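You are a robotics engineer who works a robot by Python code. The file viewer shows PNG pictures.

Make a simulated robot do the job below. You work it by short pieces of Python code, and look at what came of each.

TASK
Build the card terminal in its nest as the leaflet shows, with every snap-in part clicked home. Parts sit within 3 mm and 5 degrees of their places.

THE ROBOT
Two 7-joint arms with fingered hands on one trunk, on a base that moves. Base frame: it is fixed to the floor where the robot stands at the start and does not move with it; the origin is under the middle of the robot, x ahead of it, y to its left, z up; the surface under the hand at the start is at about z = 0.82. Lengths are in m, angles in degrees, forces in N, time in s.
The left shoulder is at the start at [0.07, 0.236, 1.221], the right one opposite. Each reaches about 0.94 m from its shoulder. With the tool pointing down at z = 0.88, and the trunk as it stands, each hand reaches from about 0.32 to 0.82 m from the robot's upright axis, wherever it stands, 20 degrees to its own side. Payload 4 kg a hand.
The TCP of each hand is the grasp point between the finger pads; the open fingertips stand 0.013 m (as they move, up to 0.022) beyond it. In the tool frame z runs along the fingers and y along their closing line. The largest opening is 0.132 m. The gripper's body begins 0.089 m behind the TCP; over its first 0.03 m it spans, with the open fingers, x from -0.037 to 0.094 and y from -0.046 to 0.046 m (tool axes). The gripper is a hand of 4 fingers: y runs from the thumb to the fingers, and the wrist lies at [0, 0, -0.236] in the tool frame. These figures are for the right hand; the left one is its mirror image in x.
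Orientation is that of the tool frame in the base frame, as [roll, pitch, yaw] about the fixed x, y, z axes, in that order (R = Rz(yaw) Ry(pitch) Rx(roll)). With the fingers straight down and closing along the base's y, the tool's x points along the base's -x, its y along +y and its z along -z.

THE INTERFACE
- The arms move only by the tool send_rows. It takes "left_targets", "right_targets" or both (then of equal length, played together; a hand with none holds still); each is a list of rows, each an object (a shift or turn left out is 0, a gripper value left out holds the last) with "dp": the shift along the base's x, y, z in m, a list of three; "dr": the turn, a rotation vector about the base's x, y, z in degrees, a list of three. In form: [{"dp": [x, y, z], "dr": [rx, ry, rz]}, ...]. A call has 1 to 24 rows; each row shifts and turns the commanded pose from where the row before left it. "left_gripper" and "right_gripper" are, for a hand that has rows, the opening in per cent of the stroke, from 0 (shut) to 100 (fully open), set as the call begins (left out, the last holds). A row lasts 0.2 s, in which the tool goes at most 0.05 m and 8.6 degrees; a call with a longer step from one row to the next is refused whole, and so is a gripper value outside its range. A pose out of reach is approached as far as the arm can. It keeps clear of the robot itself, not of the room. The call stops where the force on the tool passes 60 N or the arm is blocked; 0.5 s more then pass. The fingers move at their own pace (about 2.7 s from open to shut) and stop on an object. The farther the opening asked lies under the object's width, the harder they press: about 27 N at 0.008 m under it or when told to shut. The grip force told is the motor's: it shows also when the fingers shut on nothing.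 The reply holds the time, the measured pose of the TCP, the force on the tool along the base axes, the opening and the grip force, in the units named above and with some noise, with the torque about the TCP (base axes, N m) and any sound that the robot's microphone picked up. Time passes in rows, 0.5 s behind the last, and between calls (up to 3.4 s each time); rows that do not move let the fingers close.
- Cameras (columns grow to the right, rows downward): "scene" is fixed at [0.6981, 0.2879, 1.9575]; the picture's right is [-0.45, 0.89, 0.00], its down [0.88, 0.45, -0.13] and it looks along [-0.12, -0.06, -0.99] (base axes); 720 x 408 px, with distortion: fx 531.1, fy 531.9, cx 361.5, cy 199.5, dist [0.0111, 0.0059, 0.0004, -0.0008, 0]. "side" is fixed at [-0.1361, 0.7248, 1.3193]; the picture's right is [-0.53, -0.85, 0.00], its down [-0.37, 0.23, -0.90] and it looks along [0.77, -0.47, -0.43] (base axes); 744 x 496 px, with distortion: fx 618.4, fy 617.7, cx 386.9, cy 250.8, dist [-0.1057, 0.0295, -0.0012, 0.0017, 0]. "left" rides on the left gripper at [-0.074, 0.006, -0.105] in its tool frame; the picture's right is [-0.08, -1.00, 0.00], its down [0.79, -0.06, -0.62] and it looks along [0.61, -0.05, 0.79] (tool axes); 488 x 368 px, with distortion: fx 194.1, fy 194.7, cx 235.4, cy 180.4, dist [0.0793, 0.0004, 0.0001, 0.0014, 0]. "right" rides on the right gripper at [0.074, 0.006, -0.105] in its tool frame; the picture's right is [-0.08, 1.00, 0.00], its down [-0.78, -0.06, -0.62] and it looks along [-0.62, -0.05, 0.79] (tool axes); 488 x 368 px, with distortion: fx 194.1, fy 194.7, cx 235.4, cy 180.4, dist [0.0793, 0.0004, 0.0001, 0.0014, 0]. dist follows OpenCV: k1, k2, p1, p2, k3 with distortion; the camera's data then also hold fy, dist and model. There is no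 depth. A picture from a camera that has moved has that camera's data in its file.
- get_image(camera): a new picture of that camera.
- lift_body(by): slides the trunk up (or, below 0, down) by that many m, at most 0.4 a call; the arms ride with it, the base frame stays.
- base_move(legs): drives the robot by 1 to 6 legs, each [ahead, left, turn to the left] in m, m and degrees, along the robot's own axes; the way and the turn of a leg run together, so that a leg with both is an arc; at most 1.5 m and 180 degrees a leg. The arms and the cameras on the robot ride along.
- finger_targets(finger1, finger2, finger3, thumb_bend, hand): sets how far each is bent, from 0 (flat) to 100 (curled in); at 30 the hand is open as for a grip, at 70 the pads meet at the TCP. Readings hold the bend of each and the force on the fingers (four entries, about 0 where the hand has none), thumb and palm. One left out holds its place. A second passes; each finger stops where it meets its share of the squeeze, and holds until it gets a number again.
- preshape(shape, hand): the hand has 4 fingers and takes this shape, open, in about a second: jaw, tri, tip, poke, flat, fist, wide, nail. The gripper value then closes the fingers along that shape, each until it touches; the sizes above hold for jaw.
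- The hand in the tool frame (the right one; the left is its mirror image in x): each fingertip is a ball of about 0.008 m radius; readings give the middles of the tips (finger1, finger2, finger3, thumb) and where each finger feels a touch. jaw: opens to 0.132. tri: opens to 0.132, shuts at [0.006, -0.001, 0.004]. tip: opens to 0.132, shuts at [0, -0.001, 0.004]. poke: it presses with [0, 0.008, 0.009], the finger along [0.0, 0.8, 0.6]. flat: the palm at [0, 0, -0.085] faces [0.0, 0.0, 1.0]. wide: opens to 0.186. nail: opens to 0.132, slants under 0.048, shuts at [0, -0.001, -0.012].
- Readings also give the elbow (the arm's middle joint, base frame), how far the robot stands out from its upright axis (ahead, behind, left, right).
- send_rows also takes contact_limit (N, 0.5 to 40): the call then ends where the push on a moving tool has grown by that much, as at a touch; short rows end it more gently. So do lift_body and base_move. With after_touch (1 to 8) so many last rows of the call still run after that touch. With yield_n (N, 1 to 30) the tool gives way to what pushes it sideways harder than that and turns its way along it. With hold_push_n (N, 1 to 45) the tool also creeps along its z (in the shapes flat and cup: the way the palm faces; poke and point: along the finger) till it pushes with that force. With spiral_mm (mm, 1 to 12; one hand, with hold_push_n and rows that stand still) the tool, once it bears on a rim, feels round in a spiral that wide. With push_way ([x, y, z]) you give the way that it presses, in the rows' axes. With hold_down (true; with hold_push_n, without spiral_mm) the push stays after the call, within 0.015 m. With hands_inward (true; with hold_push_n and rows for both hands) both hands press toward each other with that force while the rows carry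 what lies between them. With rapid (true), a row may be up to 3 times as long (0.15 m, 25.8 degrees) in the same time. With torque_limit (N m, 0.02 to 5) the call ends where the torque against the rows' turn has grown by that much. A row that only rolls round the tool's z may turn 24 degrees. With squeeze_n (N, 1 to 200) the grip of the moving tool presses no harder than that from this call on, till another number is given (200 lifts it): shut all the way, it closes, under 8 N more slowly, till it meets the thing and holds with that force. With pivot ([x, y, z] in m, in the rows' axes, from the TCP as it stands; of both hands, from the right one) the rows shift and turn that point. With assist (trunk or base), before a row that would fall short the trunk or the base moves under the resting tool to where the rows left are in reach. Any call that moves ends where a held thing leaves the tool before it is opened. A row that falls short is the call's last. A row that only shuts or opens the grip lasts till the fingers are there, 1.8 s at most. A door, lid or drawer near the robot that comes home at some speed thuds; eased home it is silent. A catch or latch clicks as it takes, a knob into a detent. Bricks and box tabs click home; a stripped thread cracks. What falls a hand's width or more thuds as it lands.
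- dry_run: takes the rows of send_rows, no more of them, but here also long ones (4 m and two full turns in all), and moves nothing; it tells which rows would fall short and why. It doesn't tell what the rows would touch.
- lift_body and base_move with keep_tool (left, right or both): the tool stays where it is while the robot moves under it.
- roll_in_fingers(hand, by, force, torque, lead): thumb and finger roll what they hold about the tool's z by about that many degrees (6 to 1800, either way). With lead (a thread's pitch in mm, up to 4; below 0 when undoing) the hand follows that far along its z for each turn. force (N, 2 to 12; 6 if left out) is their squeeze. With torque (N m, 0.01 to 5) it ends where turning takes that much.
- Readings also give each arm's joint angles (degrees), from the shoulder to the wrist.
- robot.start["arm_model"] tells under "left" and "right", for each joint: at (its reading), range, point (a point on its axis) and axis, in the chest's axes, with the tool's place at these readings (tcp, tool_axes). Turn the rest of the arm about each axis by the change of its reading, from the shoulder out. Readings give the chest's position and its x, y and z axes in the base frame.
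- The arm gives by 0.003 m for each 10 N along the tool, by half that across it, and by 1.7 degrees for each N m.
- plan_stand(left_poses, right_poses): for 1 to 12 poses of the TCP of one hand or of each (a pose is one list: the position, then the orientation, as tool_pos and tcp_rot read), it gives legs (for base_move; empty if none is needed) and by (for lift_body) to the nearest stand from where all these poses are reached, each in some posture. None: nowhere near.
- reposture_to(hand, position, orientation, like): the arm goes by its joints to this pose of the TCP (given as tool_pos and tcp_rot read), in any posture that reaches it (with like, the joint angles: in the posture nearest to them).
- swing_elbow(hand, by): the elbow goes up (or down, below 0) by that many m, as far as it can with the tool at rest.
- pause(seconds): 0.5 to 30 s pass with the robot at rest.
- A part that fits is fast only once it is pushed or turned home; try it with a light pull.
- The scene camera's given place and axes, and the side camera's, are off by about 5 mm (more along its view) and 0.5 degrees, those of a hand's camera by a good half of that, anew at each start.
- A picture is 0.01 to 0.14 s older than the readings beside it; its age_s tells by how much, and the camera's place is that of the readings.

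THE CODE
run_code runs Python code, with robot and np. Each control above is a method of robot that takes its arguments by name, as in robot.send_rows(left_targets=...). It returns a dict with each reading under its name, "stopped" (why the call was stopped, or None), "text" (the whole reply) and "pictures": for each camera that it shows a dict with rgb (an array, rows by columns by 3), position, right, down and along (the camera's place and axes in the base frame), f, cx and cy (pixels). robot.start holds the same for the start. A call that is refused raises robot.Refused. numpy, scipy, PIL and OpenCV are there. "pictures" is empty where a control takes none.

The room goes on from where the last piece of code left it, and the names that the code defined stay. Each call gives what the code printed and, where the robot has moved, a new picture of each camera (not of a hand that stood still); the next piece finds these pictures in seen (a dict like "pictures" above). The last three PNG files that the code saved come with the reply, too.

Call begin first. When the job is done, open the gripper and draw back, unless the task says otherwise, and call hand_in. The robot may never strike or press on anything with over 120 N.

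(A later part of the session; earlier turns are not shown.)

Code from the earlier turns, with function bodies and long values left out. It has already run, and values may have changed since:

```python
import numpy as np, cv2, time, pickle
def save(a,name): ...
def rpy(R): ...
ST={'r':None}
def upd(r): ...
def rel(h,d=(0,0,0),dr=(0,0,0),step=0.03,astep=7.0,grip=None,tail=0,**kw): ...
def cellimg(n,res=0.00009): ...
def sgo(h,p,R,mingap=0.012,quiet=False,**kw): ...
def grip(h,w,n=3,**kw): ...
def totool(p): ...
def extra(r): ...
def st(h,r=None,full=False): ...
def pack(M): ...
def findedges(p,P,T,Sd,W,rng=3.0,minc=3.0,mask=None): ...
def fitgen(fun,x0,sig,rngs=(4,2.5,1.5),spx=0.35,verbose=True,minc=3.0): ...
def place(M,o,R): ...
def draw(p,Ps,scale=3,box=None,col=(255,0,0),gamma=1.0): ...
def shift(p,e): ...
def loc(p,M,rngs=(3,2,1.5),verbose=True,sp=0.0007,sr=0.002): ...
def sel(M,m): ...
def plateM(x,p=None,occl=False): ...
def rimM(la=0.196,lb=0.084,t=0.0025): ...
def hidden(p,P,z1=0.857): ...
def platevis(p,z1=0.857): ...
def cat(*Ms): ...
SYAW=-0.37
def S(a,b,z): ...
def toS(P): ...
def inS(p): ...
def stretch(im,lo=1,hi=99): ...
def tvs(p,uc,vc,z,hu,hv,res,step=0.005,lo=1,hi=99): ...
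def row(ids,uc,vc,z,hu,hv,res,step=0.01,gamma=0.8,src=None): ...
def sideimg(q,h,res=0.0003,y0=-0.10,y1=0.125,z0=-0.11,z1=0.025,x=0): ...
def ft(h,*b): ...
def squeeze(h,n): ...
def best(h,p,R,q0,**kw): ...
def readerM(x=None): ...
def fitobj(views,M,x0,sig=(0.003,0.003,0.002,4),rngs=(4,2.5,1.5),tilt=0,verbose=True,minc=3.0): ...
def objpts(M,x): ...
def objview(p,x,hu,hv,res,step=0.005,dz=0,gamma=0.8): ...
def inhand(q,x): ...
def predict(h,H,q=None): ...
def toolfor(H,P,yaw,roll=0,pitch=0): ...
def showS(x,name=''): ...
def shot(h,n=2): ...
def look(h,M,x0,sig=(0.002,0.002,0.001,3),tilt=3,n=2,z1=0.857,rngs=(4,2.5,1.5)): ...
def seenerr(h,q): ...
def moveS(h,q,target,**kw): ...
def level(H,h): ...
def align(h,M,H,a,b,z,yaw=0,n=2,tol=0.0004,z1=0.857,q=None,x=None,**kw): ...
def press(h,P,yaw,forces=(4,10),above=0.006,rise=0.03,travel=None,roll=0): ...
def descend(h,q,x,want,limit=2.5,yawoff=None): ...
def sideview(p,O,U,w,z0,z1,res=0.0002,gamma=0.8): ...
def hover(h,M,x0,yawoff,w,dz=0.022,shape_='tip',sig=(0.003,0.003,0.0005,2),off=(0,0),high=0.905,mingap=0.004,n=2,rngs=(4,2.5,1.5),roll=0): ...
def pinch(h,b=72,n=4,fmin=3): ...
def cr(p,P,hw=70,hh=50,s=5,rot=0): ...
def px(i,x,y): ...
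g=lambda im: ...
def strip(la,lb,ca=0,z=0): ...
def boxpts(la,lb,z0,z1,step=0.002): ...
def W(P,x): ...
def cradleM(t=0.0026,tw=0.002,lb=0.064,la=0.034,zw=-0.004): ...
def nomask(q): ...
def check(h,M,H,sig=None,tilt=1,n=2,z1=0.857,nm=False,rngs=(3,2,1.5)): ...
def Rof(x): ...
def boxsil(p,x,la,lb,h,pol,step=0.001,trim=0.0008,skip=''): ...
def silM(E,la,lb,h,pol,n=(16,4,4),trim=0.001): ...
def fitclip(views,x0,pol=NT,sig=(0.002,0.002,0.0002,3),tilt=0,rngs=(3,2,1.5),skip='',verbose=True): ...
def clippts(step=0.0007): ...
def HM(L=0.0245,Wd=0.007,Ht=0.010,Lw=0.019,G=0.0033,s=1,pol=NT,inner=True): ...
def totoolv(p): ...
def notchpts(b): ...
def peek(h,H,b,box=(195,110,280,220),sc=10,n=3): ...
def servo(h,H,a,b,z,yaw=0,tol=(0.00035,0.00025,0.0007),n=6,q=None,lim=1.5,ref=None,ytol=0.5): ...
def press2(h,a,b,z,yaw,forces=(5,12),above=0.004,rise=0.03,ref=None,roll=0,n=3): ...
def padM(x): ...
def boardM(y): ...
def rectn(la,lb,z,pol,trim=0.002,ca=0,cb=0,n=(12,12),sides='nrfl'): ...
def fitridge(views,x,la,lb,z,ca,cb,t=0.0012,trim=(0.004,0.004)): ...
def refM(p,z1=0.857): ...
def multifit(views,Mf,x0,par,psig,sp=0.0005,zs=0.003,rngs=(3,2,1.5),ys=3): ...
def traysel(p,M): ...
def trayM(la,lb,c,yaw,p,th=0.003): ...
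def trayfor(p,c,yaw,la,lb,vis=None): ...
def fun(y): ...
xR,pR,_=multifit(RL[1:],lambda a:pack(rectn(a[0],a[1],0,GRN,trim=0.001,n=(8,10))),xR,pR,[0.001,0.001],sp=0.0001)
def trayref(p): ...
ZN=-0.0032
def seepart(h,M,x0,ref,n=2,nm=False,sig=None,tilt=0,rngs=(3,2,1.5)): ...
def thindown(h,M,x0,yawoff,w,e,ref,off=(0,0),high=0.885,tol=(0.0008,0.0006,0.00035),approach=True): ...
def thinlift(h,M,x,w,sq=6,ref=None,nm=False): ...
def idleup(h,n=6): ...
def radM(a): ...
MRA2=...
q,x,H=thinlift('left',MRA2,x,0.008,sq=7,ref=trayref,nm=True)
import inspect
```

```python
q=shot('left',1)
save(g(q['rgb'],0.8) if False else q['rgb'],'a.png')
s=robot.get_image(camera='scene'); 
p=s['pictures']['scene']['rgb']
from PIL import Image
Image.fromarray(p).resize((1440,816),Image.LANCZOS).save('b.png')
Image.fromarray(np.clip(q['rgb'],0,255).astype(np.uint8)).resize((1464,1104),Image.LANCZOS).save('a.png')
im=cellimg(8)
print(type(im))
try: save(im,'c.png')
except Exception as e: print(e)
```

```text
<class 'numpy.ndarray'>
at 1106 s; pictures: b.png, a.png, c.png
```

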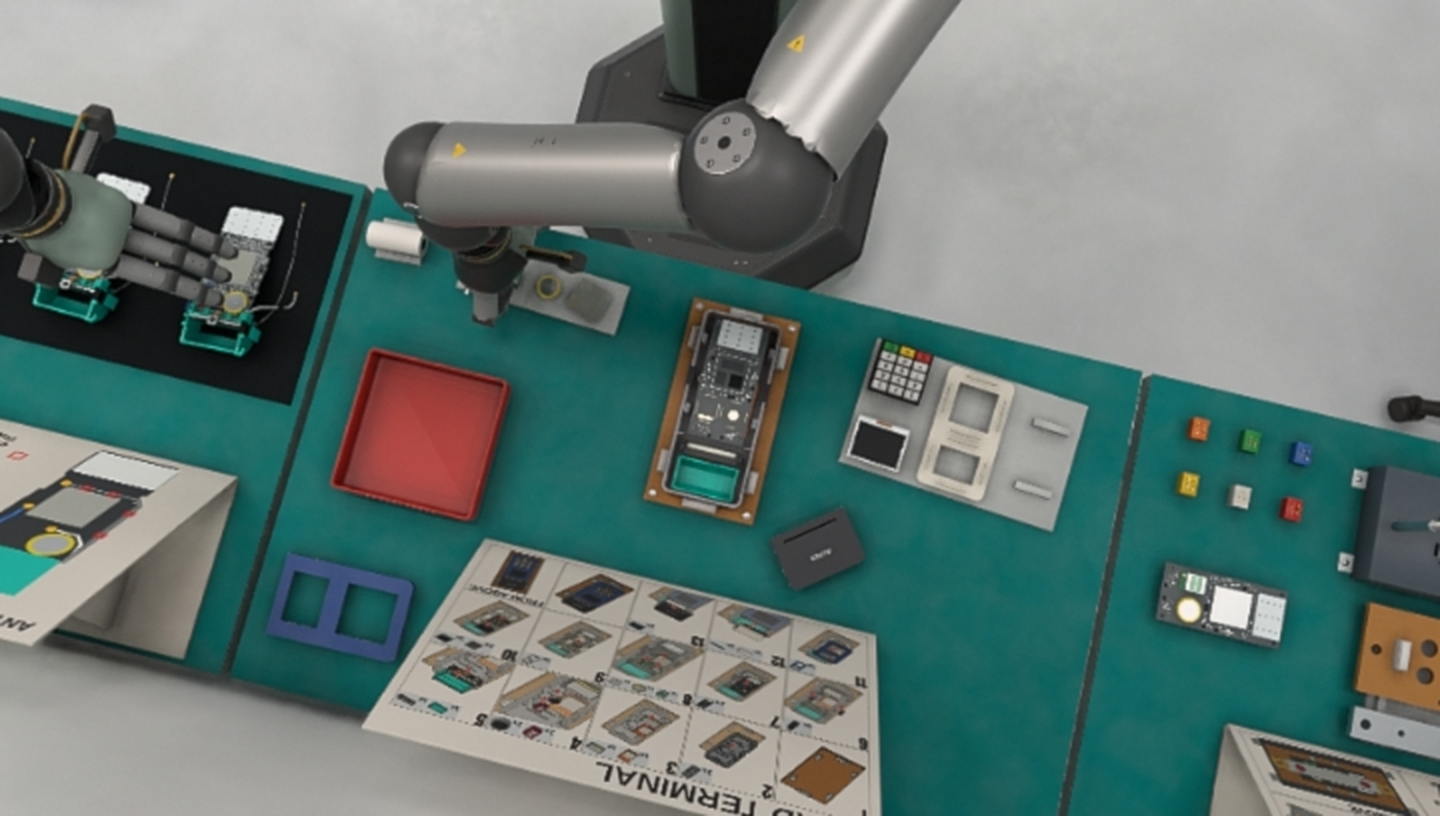

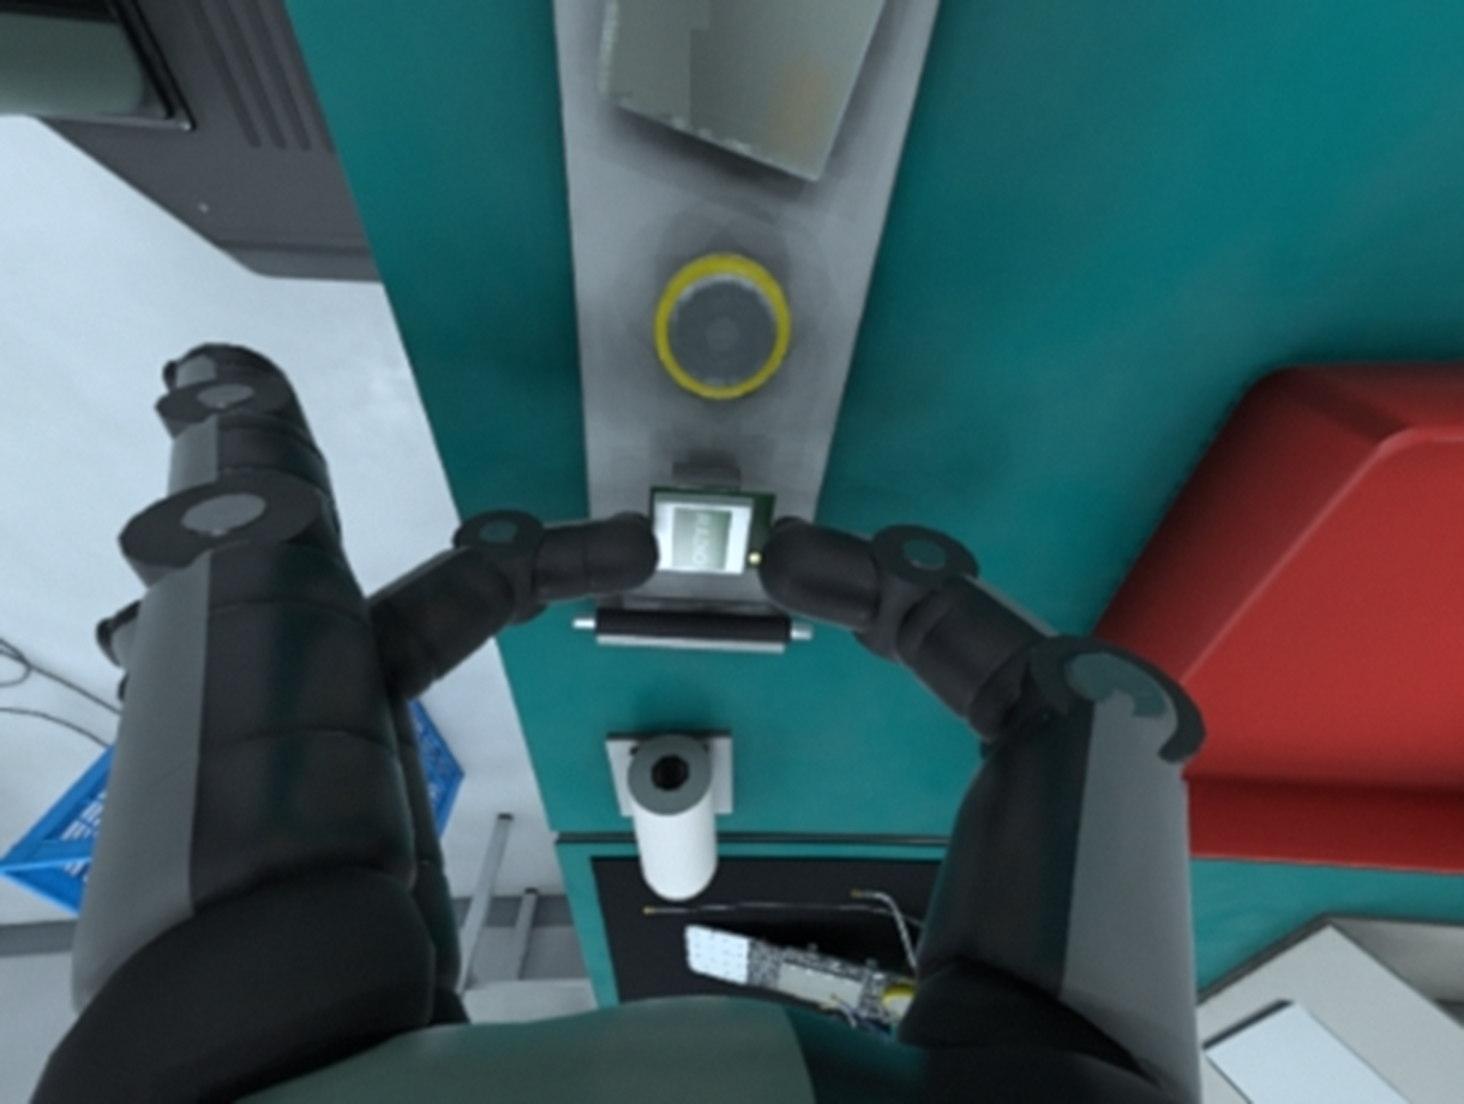

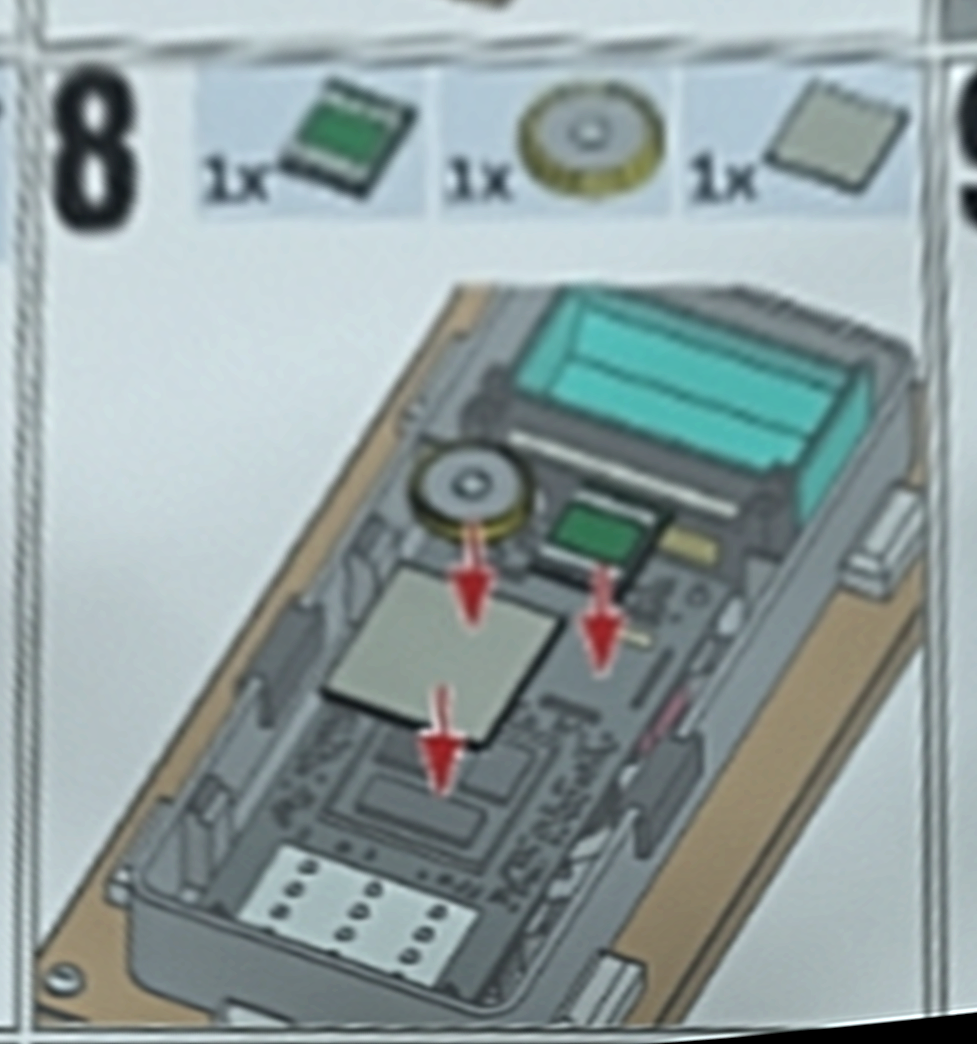

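```python
print(xR, predict('left',H))
d=xR[:3]-predict('left',H)[:3]; print(d*1000)
r=rel('left',[0,0,d[2]+0.001],step=0.002,contact_limit=1.2); st('left',full=True)
for kw in (dict(finger1=24),dict(finger1=0),dict(finger1=0)):
    upd(robot.finger_targets(hand='left',**kw)); print(kw,ST['r']['left_bend'],ST['r']['left_finger forces'],ST['r']['left_fingertips'][0],extra(ST['r']))
```

```text
[ 0.5242 -0.1582  0.8367 -3.618 ] [ 0.5243 -0.1577  0.8471 -3.9829 -0.0181 -0.0461]
[ -0.0175  -0.557  -10.4292]
L t 1108.0 uvz [ 525.6 -159.   831.7] rpy [-179.8    0.1  -93.8] F [-0.4 -0.6 -0.4] w 0.0941 g 5.8 STOP: stopped in row 5 (left hand): the force on the tool changed by as much as was asked; the comman 
   q [84.8, -15.9, -119.6, 77.8, -61.5, 0.4, 1.6] ff [0.1, 5.6, 0.1, 0.0, 5.4, 0.0] tips [[-23.1, 85.0, 0.8], [1.0, 16.8, -10.8], [22.9, 105.8, -14.4], [0.2, -21.3, -12.4]] T [0.03, -0.02, 0.0]
{'finger1': 24} [18.0, 71.0, 0.0, 52.0] [0.1, 5.6, 0.0, 0.0, 5.5, 0.0] [-0.0231, 0.085, 0.0008] []
{'finger1': 0} [18.0, 71.0, 0.0, 52.0] [0.0, 5.6, 0.1, 0.1, 5.6, 0.1] [-0.0231, 0.085, 0.0008] []
{'finger1': 0} [18.0, 71.0, 0.0, 52.0] [0.0, 5.5, 0.0, 0.1, 5.4, 0.0] [-0.0231, 0.085, 0.0008] []
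at 1111 s; pictures: scene, left, side
```

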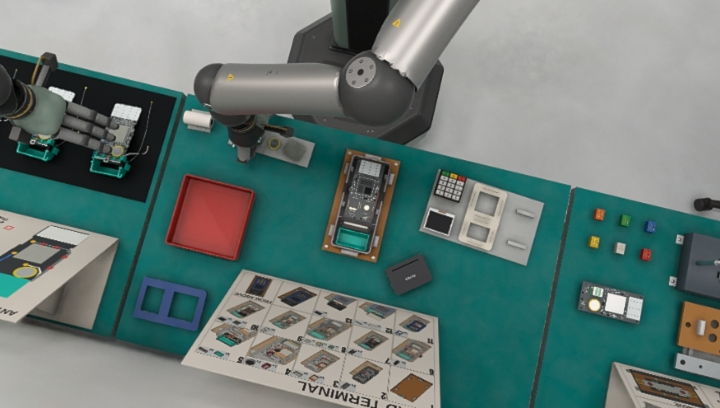

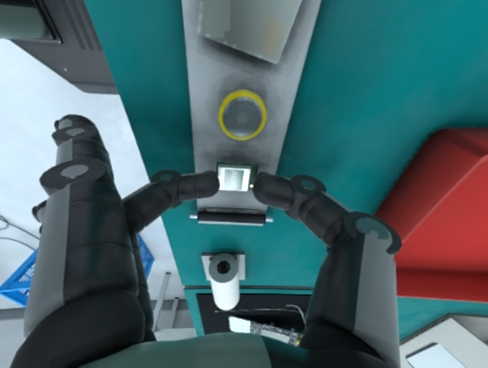

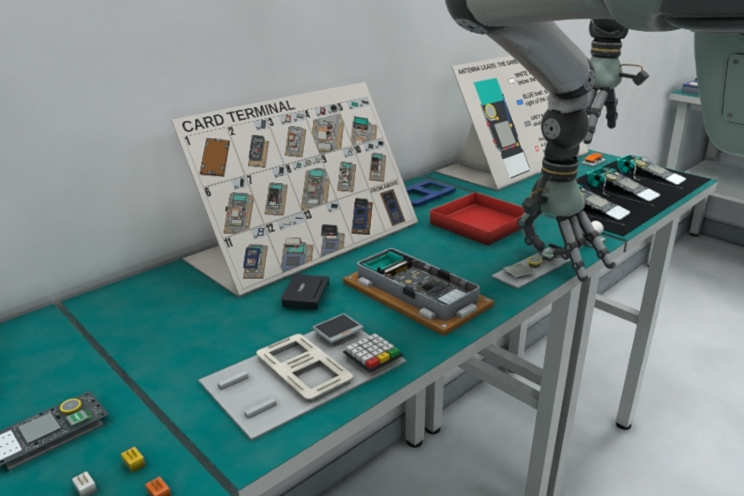

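```python
def fb(**kw):
    upd(robot.finger_targets(hand='left',**kw)); print(kw,ST['r']['left_bend'],ST['r']['left_finger forces'],(np.array(ST['r']['left_fingertips'])*1000).round(1).tolist(),extra(ST['r']))
fb(finger1=0,finger2=76,finger3=0,thumb_bend=57)
fb(finger1=0,finger3=0)
print(ST['r']['text'])
```

```text
{'finger1': 0, 'finger2': 76, 'finger3': 0, 'thumb_bend': 57} [18.0, 70.0, 0.0, 56.0] [0.1, 5.0, 0.0, 0.0, 4.4, 0.1] [[-23.1, 85.0, 0.8], [-0.1, 17.4, -9.4], [22.9, 105.8, -14.4], [0.5, -19.6, -8.9]] []
{'finger1': 0, 'finger3': 0} [18.0, 69.0, 0.0, 58.0] [0.0, 5.2, 0.1, 0.1, 8.5, 0.0] [[-23.1, 85.0, 0.8], [-0.2, 17.4, -8.0], [22.9, 105.8, -14.4], [-0.2, -18.3, -7.4]] []
time: 1112.4
left_tool_pos: [0.5473, -0.0337, 0.8344]
left_tcp_rot: [-179.6, 0.0, -80.3]
left_wrist_force: [0.4, -0.5, 8.6]
left_mean force: [-0.03, 0.23, 6.6]
left_wrist_torque: [0.03, -0.04, 0.0]
left_grip_width: 0.0915
left_gripper_force: 6.5
left_shape: fingers
left_bend: [18.0, 69.0, 0.0, 58.0]
left_finger forces: [0.0, 5.2, 0.1, 0.1, 8.5, 0.0]
left_fingertips: [[-0.0231, 0.085, 0.0008], [-0.0002, 0.0174, -0.008], [0.0229, 0.1058, -0.0144], [-0.0002, -0.0183, -0.0074]]
left_touch: [-, [-0.0019, 0.0113, -0.0014], -, [0.0001, -0.0138, 0.0007]]
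left_joint angles: [85.1, -15.9, -119.3, 78.0, -61.7, 0.4, 1.7]
left_elbow: [0.4715, 0.2081, 1.2855]
right_tool_pos: [0.7054, -0.3046, 0.9897]
right_tcp_rot: [-179.9, 0.2, -166.5]
right_wrist_force: [0.9, -0.2, 0.1]
right_mean force: [-0.14, 0.12, -0.19]
right_wrist_torque: [0.04, -0.04, 0.02]
right_grip_width: 0.1317
right_gripper_force: 0.0
right_shape: jaw
right_bend: [30.0, 30.0, 30.0, 30.0]
right_finger forces: [0.1, 0.0, 0.1, 0.0, 0.1, 0.0]
right_fingertips: [[0.0234, 0.0737, 0.0049], [0.0001, 0.0734, 0.0047], [-0.0236, 0.0743, 0.0052], [-0.0002, -0.0745, 0.004]]
right_joint angles: [111.2, 63.6, -123.5, 97.3, -74.4, 7.1, 31.7]
right_elbow: [0.4743, -0.4598, 1.3751]
trunk travel left (down, up): [-0.806, 0.134]
robot x, y, heading: [0.1153, 0.0083, 13.1]
stands out: [0.556, 0.288, 0.304, 0.616]
chest position: [0.1204, 0.0046, 1.3267]
chest axes: [[0.9737, 0.2277, -0.0029], [-0.2277, 0.9737, 0.002], [0.0033, -0.0013, 1.0]]
at 1112 s; pictures: scene, left, side
```

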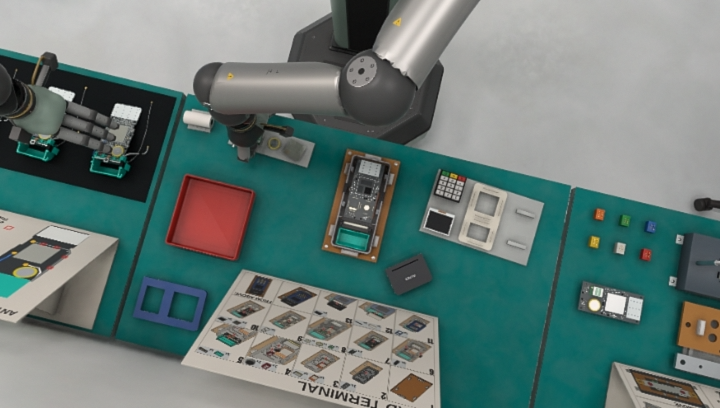

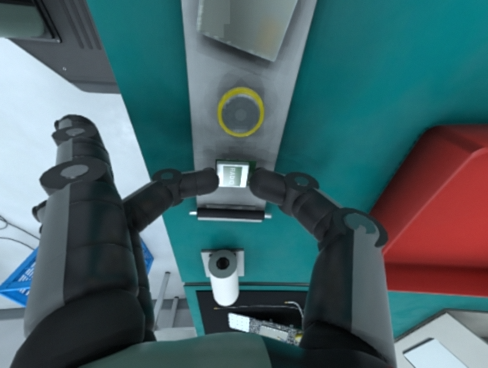

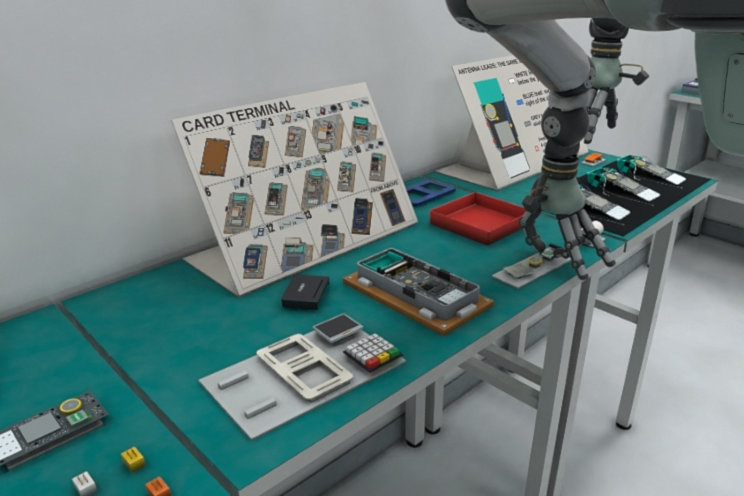

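```python
grip('left',0.032,n=4); st('left',full=True); squeeze('left',200)
print(ST['r']['left_shape'],ST['r']['left_bend'])
rel('left',[0,0,0.008],step=0.002); st('left',full=True)
q,x=seepart('left',MRA2,xR,trayref,nm=True,sig=(0.003,0.003,0.0002,3),tilt=2,rngs=(4,2.5,1.5)); print(x)
save(draw(q,objpts(MRA2,x),scale=6,box=(160,110,315,250),gamma=0.8),'a.png')
```

```text
L t 1114.4 uvz [ 524.  -158.5  831.1] rpy [-179.8    0.1  -93.8] F [-0.2  0.   0.9] w 0.0322 g 0.0  
   q [84.8, -15.9, -119.5, 77.8, -61.5, 0.4, 1.6] ff [0.0, 0.1, 0.0, 0.0, 0.0, 0.1] tips [[-22.7, 101.9, -12.3], [-0.6, 24.5, -11.1], [23.3, 102.8, -12.8], [-0.1, -26.3, -11.3]] T [-0.04, 0.01, 0.0]
nail [1.0, 65.0, 0.0, 50.0]
L t 1115.8 uvz [ 525.2 -157.4  839.3] rpy [-179.8    0.1  -93.8] F [ 0.1 -0.2 -0.6] w 0.0321 g 0.0  
   q [85.6, -15.6, -118.8, 78.6, -62.1, 0.7, 1.9] ff [0.0, 0.0, 0.1, 0.1, 0.1, 0.1] tips [[-22.7, 101.9, -12.3], [-0.6, 24.5, -11.1], [23.3, 102.8, -12.8], [-0.1, -26.3, -11.3]] T [0.03, 0.0, 0.0]
   part [ 523.6  -157.22  836.71] yaw -3.39 in tool [0.   1.81 2.39] read-seen [-0.2 -0.1  0.2]
[ 0.5236 -0.1572  0.8367 -3.3905 -0.0313 -0.0292]
at 1116 s; pictures: scene, left, side, a.png
```

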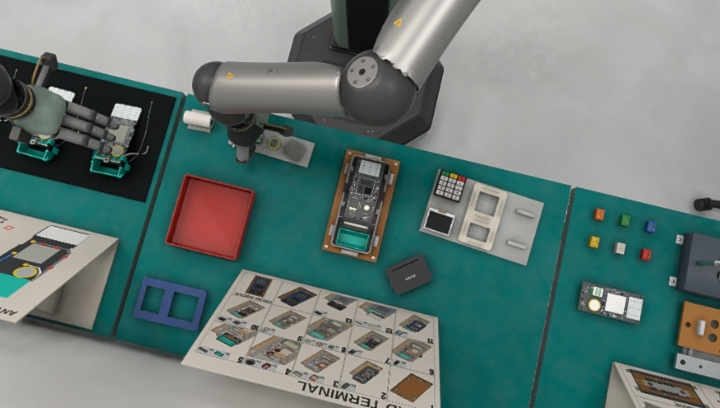

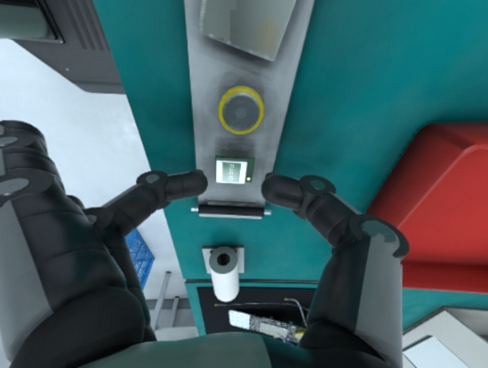

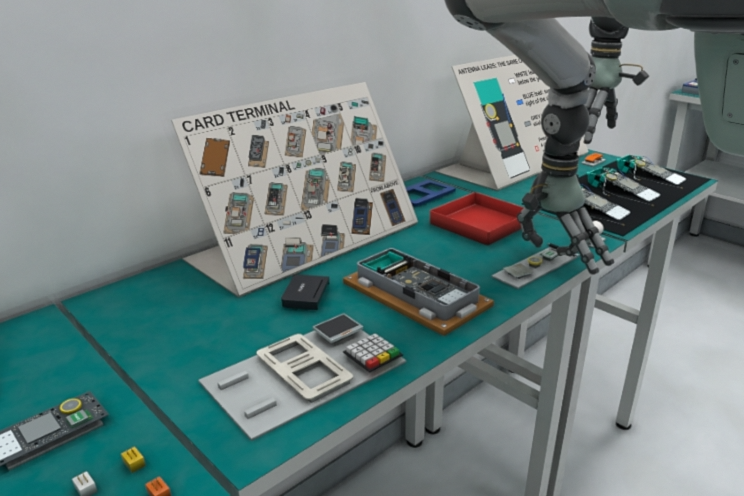

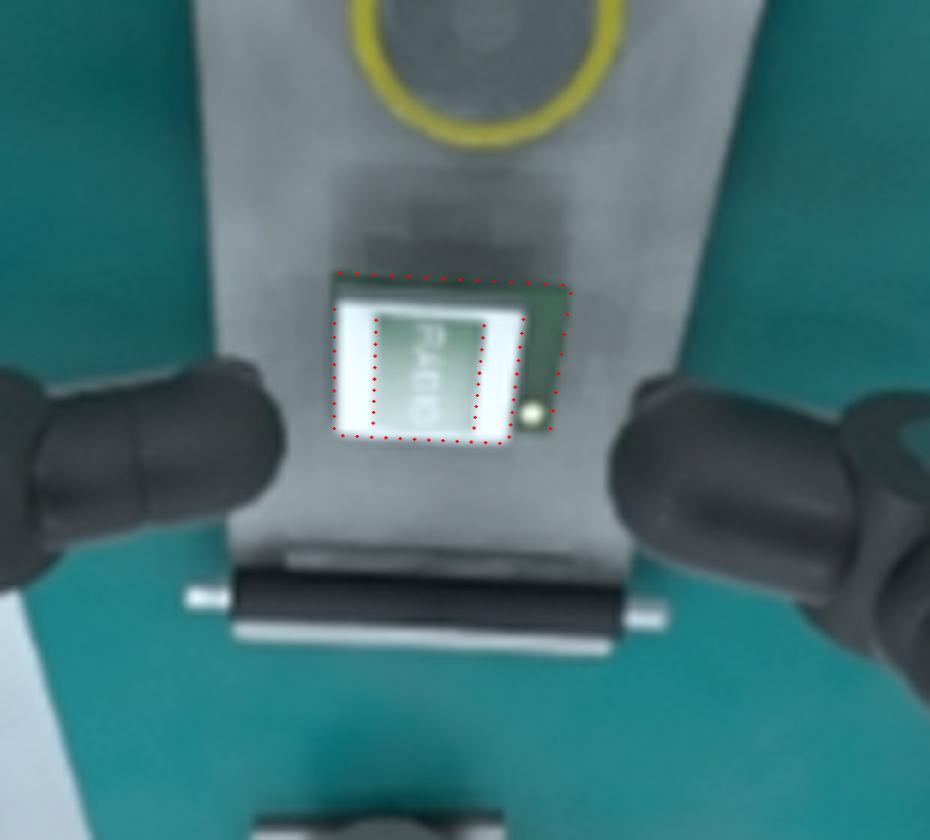

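```python
xR=x[:4].copy()
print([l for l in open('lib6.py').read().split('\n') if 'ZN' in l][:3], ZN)
q,x=thindown('left',MRA2,xR,-90,0.032,0.002,trayref,off=(0,0.0018),approach=False)
for w in (0.0225,0.0190):
    grip('left',w,n=4); st('left',full=True); print(ST['r']['left_bend'],ST['r']['left_touch'])
```

```text
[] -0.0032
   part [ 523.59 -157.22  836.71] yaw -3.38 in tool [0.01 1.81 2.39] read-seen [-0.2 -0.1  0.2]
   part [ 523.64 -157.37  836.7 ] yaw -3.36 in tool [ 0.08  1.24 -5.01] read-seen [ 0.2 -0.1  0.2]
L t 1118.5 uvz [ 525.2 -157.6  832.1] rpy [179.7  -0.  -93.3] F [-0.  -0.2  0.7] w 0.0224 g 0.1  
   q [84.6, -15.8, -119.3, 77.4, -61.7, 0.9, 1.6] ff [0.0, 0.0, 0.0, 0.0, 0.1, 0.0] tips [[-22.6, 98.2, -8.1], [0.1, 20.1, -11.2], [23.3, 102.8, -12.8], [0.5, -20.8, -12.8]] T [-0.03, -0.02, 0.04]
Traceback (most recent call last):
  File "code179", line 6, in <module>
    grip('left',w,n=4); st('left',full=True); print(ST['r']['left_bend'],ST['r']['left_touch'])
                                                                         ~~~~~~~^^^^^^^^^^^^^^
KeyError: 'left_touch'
at 1119 s; pictures: scene, left, side
```

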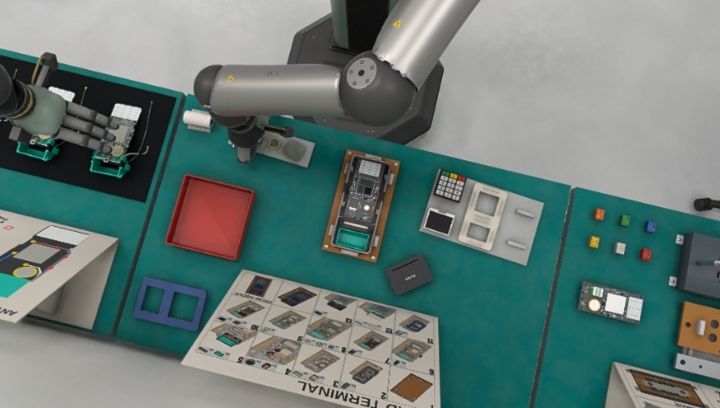

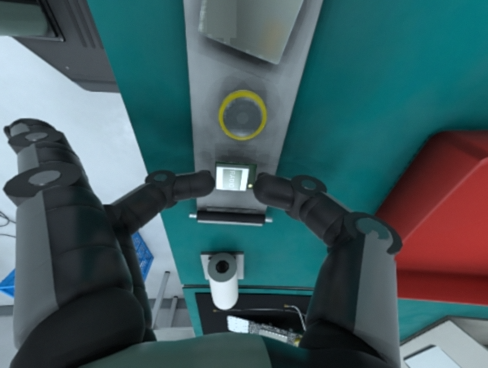

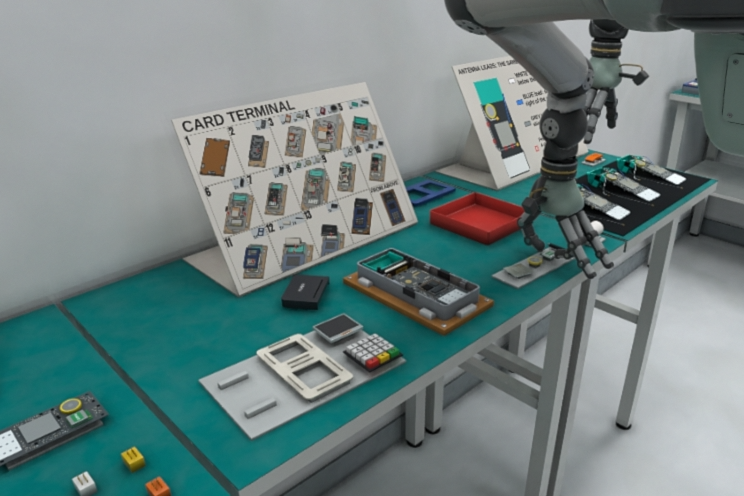

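```python
for w in (0.0185,):
    grip('left',w,n=4); st('left',full=True); print(ST['r']['left_bend'],ST['r'].get('left_touch'))
upd(robot.pause(seconds=1.0)); st('left',full=True); print(ST['r']['left_bend'],ST['r'].get('left_touch'))
```

```text
L t 1120.0 uvz [ 525.1 -157.6  832.3] rpy [179.7  -0.  -93.3] F [0.7 0.2 0.6] w 0.0197 g 3.8  
   q [84.6, -15.8, -119.3, 77.4, -61.7, 0.9, 1.6] ff [0.1, 4.7, 0.1, 0.0, 4.7, 0.0] tips [[-23.4, 88.4, -1.0], [-0.3, 18.0, -11.1], [22.8, 87.8, -1.2], [-1.3, -19.5, -13.4]] T [-0.01, -0.02, 0.0]
[16.0, 70.0, 15.0, 53.0] [None, [-0.0002, 0.013, -0.0042], None, [0.0002, -0.0128, -0.0041]]
L t 1121.0 uvz [ 525.2 -157.7  832.4] rpy [179.7  -0.  -93.3] F [ 0.1 -0.6  1.2] w 0.0196 g 4.0  
   q [84.6, -15.8, -119.2, 77.4, -61.7, 0.9, 1.6] ff [0.0, 3.6, 0.0, 0.0, 3.6, 0.0] tips [[-23.5, 87.1, -0.6], [-0.3, 18.0, -11.1], [22.5, 92.8, -3.9], [-0.1, -19.8, -12.8]] T [0.02, -0.03, 0.02]
[18.0, 70.0, 10.0, 53.0] [None, [0.0002, 0.0133, -0.0046], None, [-0.0001, -0.0129, -0.0038]]
at 1121 s; pictures: scene, side
```

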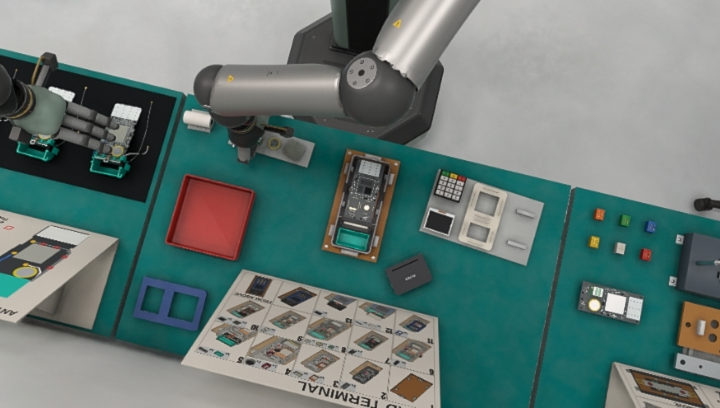

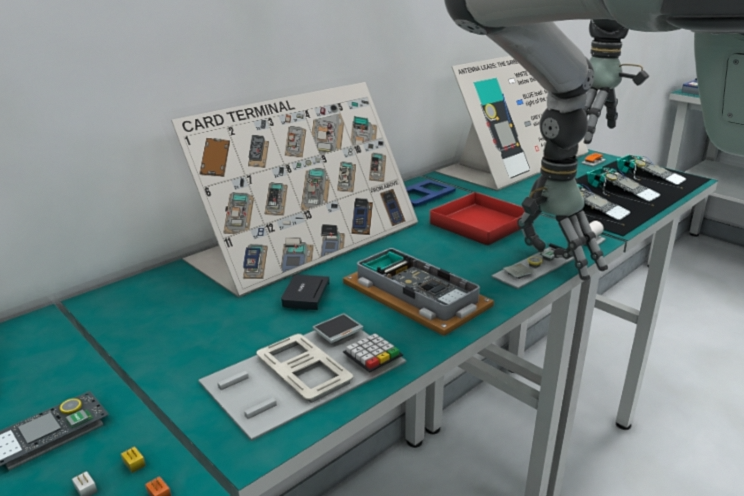

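```python
for i in range(6):
    upd(robot.pause(seconds=0.5)); r=ST['r']; print(r['time'],r['left_bend'],r['left_finger forces'],(np.array(r['left_fingertips'])*1000).round(1).tolist())
```

```text
1121.5 [18.0, 70.0, 10.0, 53.0] [0.0, 3.5, 0.0, 0.1, 3.6, 0.1] [[-23.5, 87.1, -0.6], [-0.3, 18.0, -11.1], [22.5, 92.8, -3.9], [-0.1, -19.8, -12.8]]
1122.0 [18.0, 70.0, 10.0, 53.0] [0.1, 3.4, 0.0, 0.0, 3.7, 0.0] [[-23.5, 87.1, -0.6], [-0.3, 18.0, -11.1], [22.5, 92.8, -3.9], [-0.1, -19.8, -12.8]]
1122.5 [18.0, 70.0, 10.0, 53.0] [0.0, 3.4, 0.0, 0.0, 3.6, 0.0] [[-23.5, 87.1, -0.6], [-0.3, 18.0, -11.1], [22.5, 92.8, -3.9], [-0.1, -19.8, -12.8]]
1123.0 [18.0, 70.0, 10.0, 53.0] [0.1, 3.6, 0.1, 0.0, 3.6, 0.0] [[-23.5, 87.1, -0.6], [-0.3, 18.0, -11.1], [22.5, 92.8, -3.9], [-0.1, -19.8, -12.8]]
1123.6 [18.0, 70.0, 10.0, 53.0] [0.1, 3.5, 0.1, 0.0, 3.6, 0.0] [[-23.5, 87.1, -0.6], [-0.3, 18.0, -11.1], [22.5, 92.8, -3.9], [-0.1, -19.8, -12.8]]
1124.1 [18.0, 70.0, 10.0, 53.0] [0.1, 3.5, 0.0, 0.0, 3.6, 0.1] [[-23.5, 87.1, -0.6], [-0.3, 18.0, -11.1], [22.5, 92.8, -3.9], [-0.1, -19.8, -12.8]]
at 1124 s; pictures: scene, side
```

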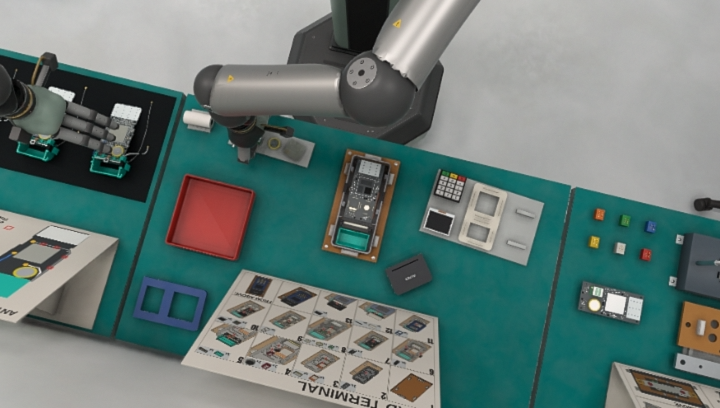

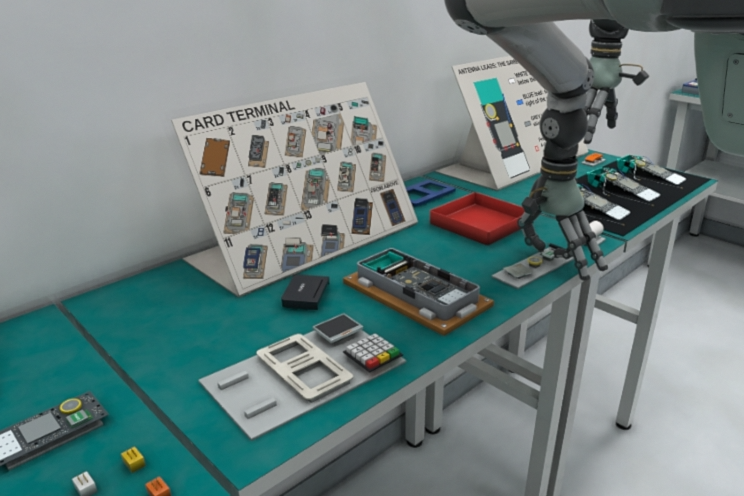

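```python
fb(finger1=0,finger3=0)
fb(finger1=0,finger3=0)
st('left',full=True); print(ST['r'].get('left_touch'))
```

```text
{'finger1': 0, 'finger3': 0} [0.0, 70.0, 2.0, 53.0] [0.0, 3.4, 0.0, 0.0, 3.6, 0.1] [[-22.7, 103.8, -13.1], [-0.3, 18.0, -11.1], [23.1, 100.1, -9.6], [-0.1, -19.8, -12.8]] []
{'finger1': 0, 'finger3': 0} [0.0, 70.0, 0.0, 53.0] [0.0, 3.6, 0.0, 0.0, 3.7, 0.1] [[-22.7, 103.8, -13.1], [-0.3, 18.0, -11.1], [22.5, 103.1, -12.0], [-0.1, -19.8, -12.8]] []
L t 1125.9 uvz [ 525.1 -157.6  832.4] rpy [179.7  -0.  -93.3] F [-0.8 -0.1  0.8] w 0.1102 g 3.5  
   q [84.6, -15.8, -119.2, 77.4, -61.7, 0.9, 1.6] ff [0.0, 3.6, 0.0, 0.0, 3.7, 0.1] tips [[-22.7, 103.8, -13.1], [-0.3, 18.0, -11.1], [22.5, 103.1, -12.0], [-0.1, -19.8, -12.8]] T [0.0, 0.0, -0.02]
[None, [-0.0003, 0.0129, -0.0028], None, [0.0005, -0.0135, -0.0045]]
at 1126 s; pictures: scene, left, side
```

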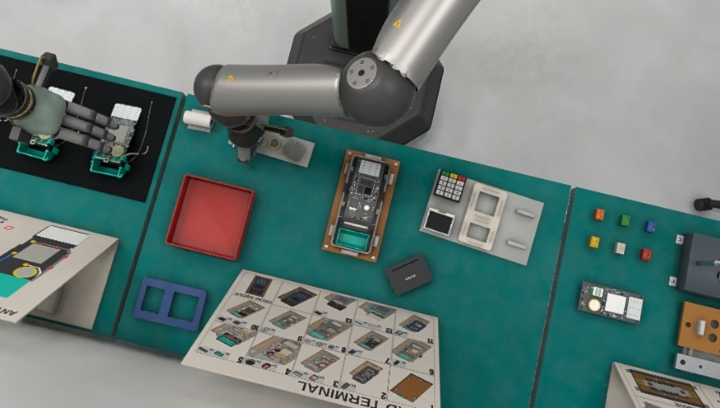

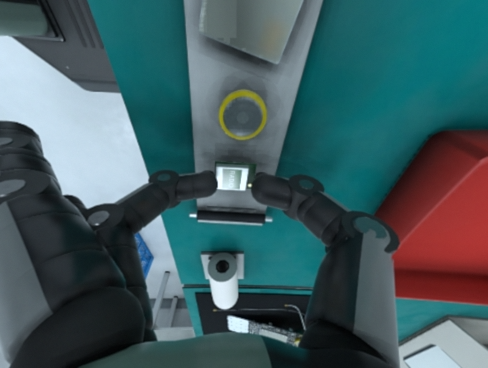

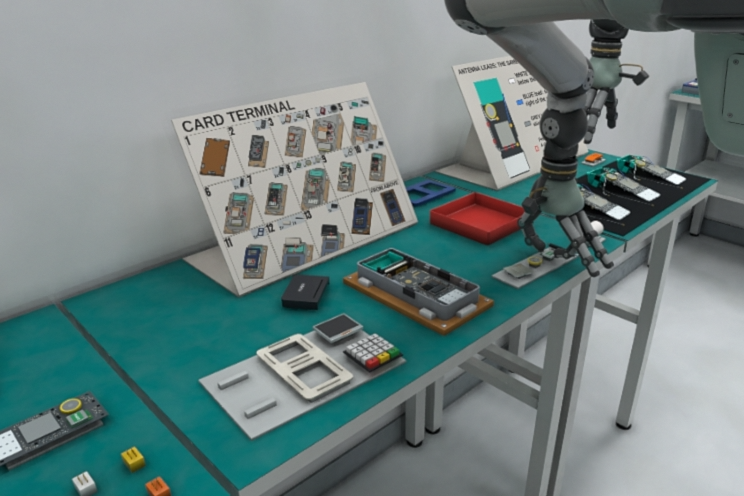

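```python
q0,x=seepart('left',MRA2,xR,trayref,nm=True,sig=(0.002,0.002,0.0002,3),rngs=(4,2.5,1.5)); H=inhand(q0,x)
rel('left',[0,0,0.005],step=0.001); st('left',full=True)
q,x=seepart('left',MRA2,predict('left',H),trayref,nm=True,sig=(0.002,0.002,0.0007,3),tilt=3); print(x[3:].round(1))
save(np.hstack([draw(p,objpts(MRA2,predict('left',H,p)),scale=6,box=(180,130,295,230),gamma=0.8) for p in (q0,q)]),'a.png'); print(H[0]*1000)
```

```text
part [ 523.64 -157.67  836.67] yaw -3.43 in tool [ 0.26  1.34 -4.49] read-seen [ 0.2 -0.1  0.2]
L t 1127.1 uvz [ 525.3 -157.3  835.8] rpy [179.7  -0.  -93.3] F [0.  0.2 0.3] w 0.1102 g 3.4  
   q [85.0, -15.6, -118.8, 78.0, -62.0, 0.9, 1.9] ff [0.0, 3.3, 0.0, 0.1, 3.3, 0.0] tips [[-22.7, 103.8, -13.1], [-0.3, 18.0, -11.1], [22.9, 102.5, -13.3], [-0.1, -19.8, -12.8]] T [-0.01, 0.01, 0.0]
   part [ 523.06 -157.77  840.05] yaw -3.90 in tool [ 0.62  1.31 -3.97] read-seen [ 0.9 -0.  -0.3]
[-3.9  0.3  1.3]
[ 0.2569  1.3369 -4.4898]
at 1127 s; pictures: scene, left, side, a.png
```

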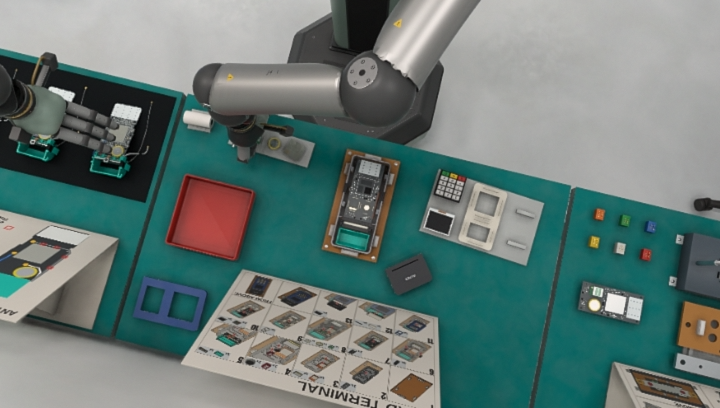

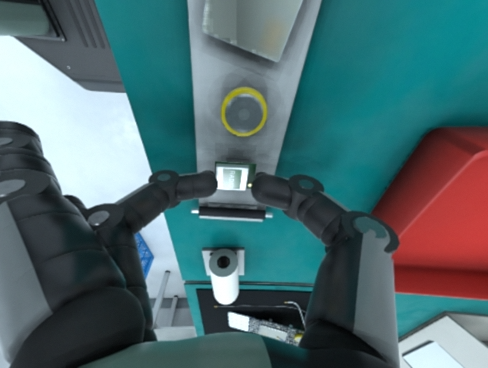

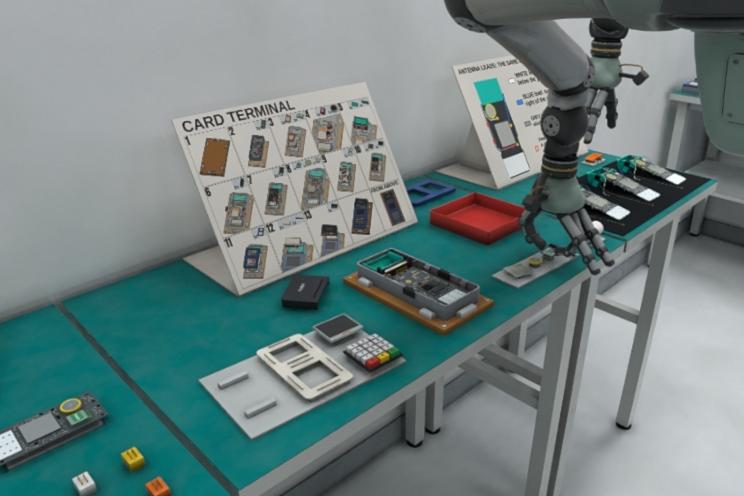

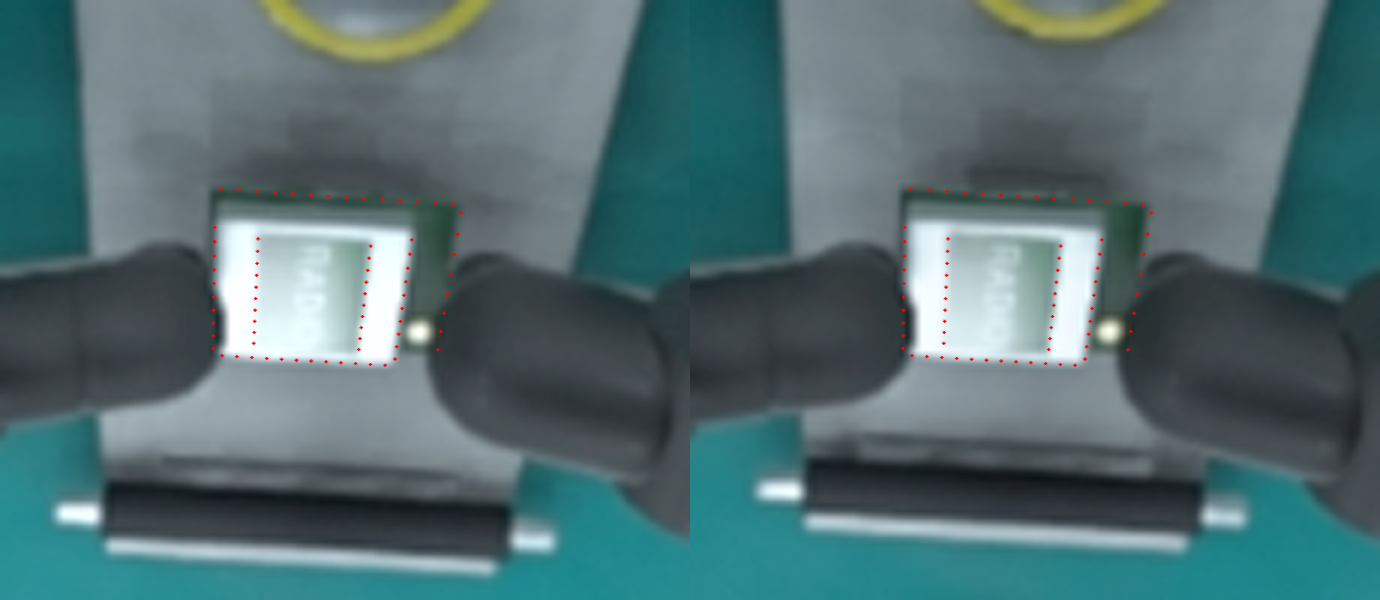

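```python
rel('left',[0,0,0.012],step=0.003); rel('left',[0,0,0.035],step=0.008)
p,R=toolfor(H,S(0.0021,-0.015,0.885),SYAW,0,1.5)
print(p,rpy(R))
sgo('left',p,R,step=0.015,astep=4); st('left',full=True)
p,R=toolfor(H,S(0.0021,-0.015,0.864),SYAW,0,1.5)
sgo('left',p,R,step=0.006,astep=4); st('left',full=True)
q=shot('left',2); q=loc(q,refM(q)); x=predict('left',H,q); showS(x,'pred')
x2=fitobj([nomask(q)],MRA2,x,sig=(0.002,0.002,0.0003,2),tilt=1,verbose=False,rngs=(3,2,1.5)); showS(x2,'seen')
save(draw(q,np.vstack([objpts(MRA2,x),refM(q)[0]]),scale=4,box=(90,70,390,260),gamma=0.6),'a.png')
```

```text
[0.6174 0.0803 0.8805] [178.1907   0.0201 -90.2856]
L t 1133.9 uvz [616.9  80.2 880.1] rpy [178.5  -0.1 -90.3] F [-0.1 -0.1 -0.2] w 0.1102 g 3.3  
L t 1133.9 uvz [616.9  80.2 880.1] rpy [178.5  -0.1 -90.3] F [-0.1 -0.1 -0.2] w 0.1102 g 3.3  
   q [95.2, 19.6, -122.4, 95.8, -59.2, 3.2, -14.8] ff [0.1, 3.3, 0.1, 0.1, 3.4, 0.0] tips [[-22.7, 103.8, -13.1], [-0.3, 18.0, -11.1], [22.9, 102.5, -13.3], [-0.1, -19.8, -12.8]] T [0.01, 0.02, 0.0]
L t 1135.1 uvz [618.6  82.  859. ] rpy [178.5  -0.1 -90.3] F [-0.3  0.2 -0.4] w 0.1102 g 3.8  
L t 1135.1 uvz [618.6  82.  859. ] rpy [178.5  -0.1 -90.3] F [-0.3  0.2 -0.4] w 0.1102 g 3.8  
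   q [92.9, 18.8, -123.2, 93.6, -57.9, 2.1, -15.9] ff [0.0, 3.4, 0.0, 0.1, 3.3, 0.0] tips [[-22.7, 103.8, -13.1], [-0.3, 18.0, -11.1], [22.9, 102.5, -13.3], [-0.1, -19.8, -12.8]] T [0.02, 0.0, -0.01]
  fit n 272 inl 0.98 med 0.20
  loc mm [-0.84  0.77  0.41] deg [-0.03  0.05  0.01] sd [0.16 0.03 0.05]
pred in shell frame mm [  2.58 -12.66 864.39] yaw 0.05 roll -0.2 pitch 1.3
seen in shell frame mm [  2.63 -12.83 864.37] yaw 0.15 roll -0.1 pitch 1.5
at 1135 s; pictures: scene, left, side, a.png
```

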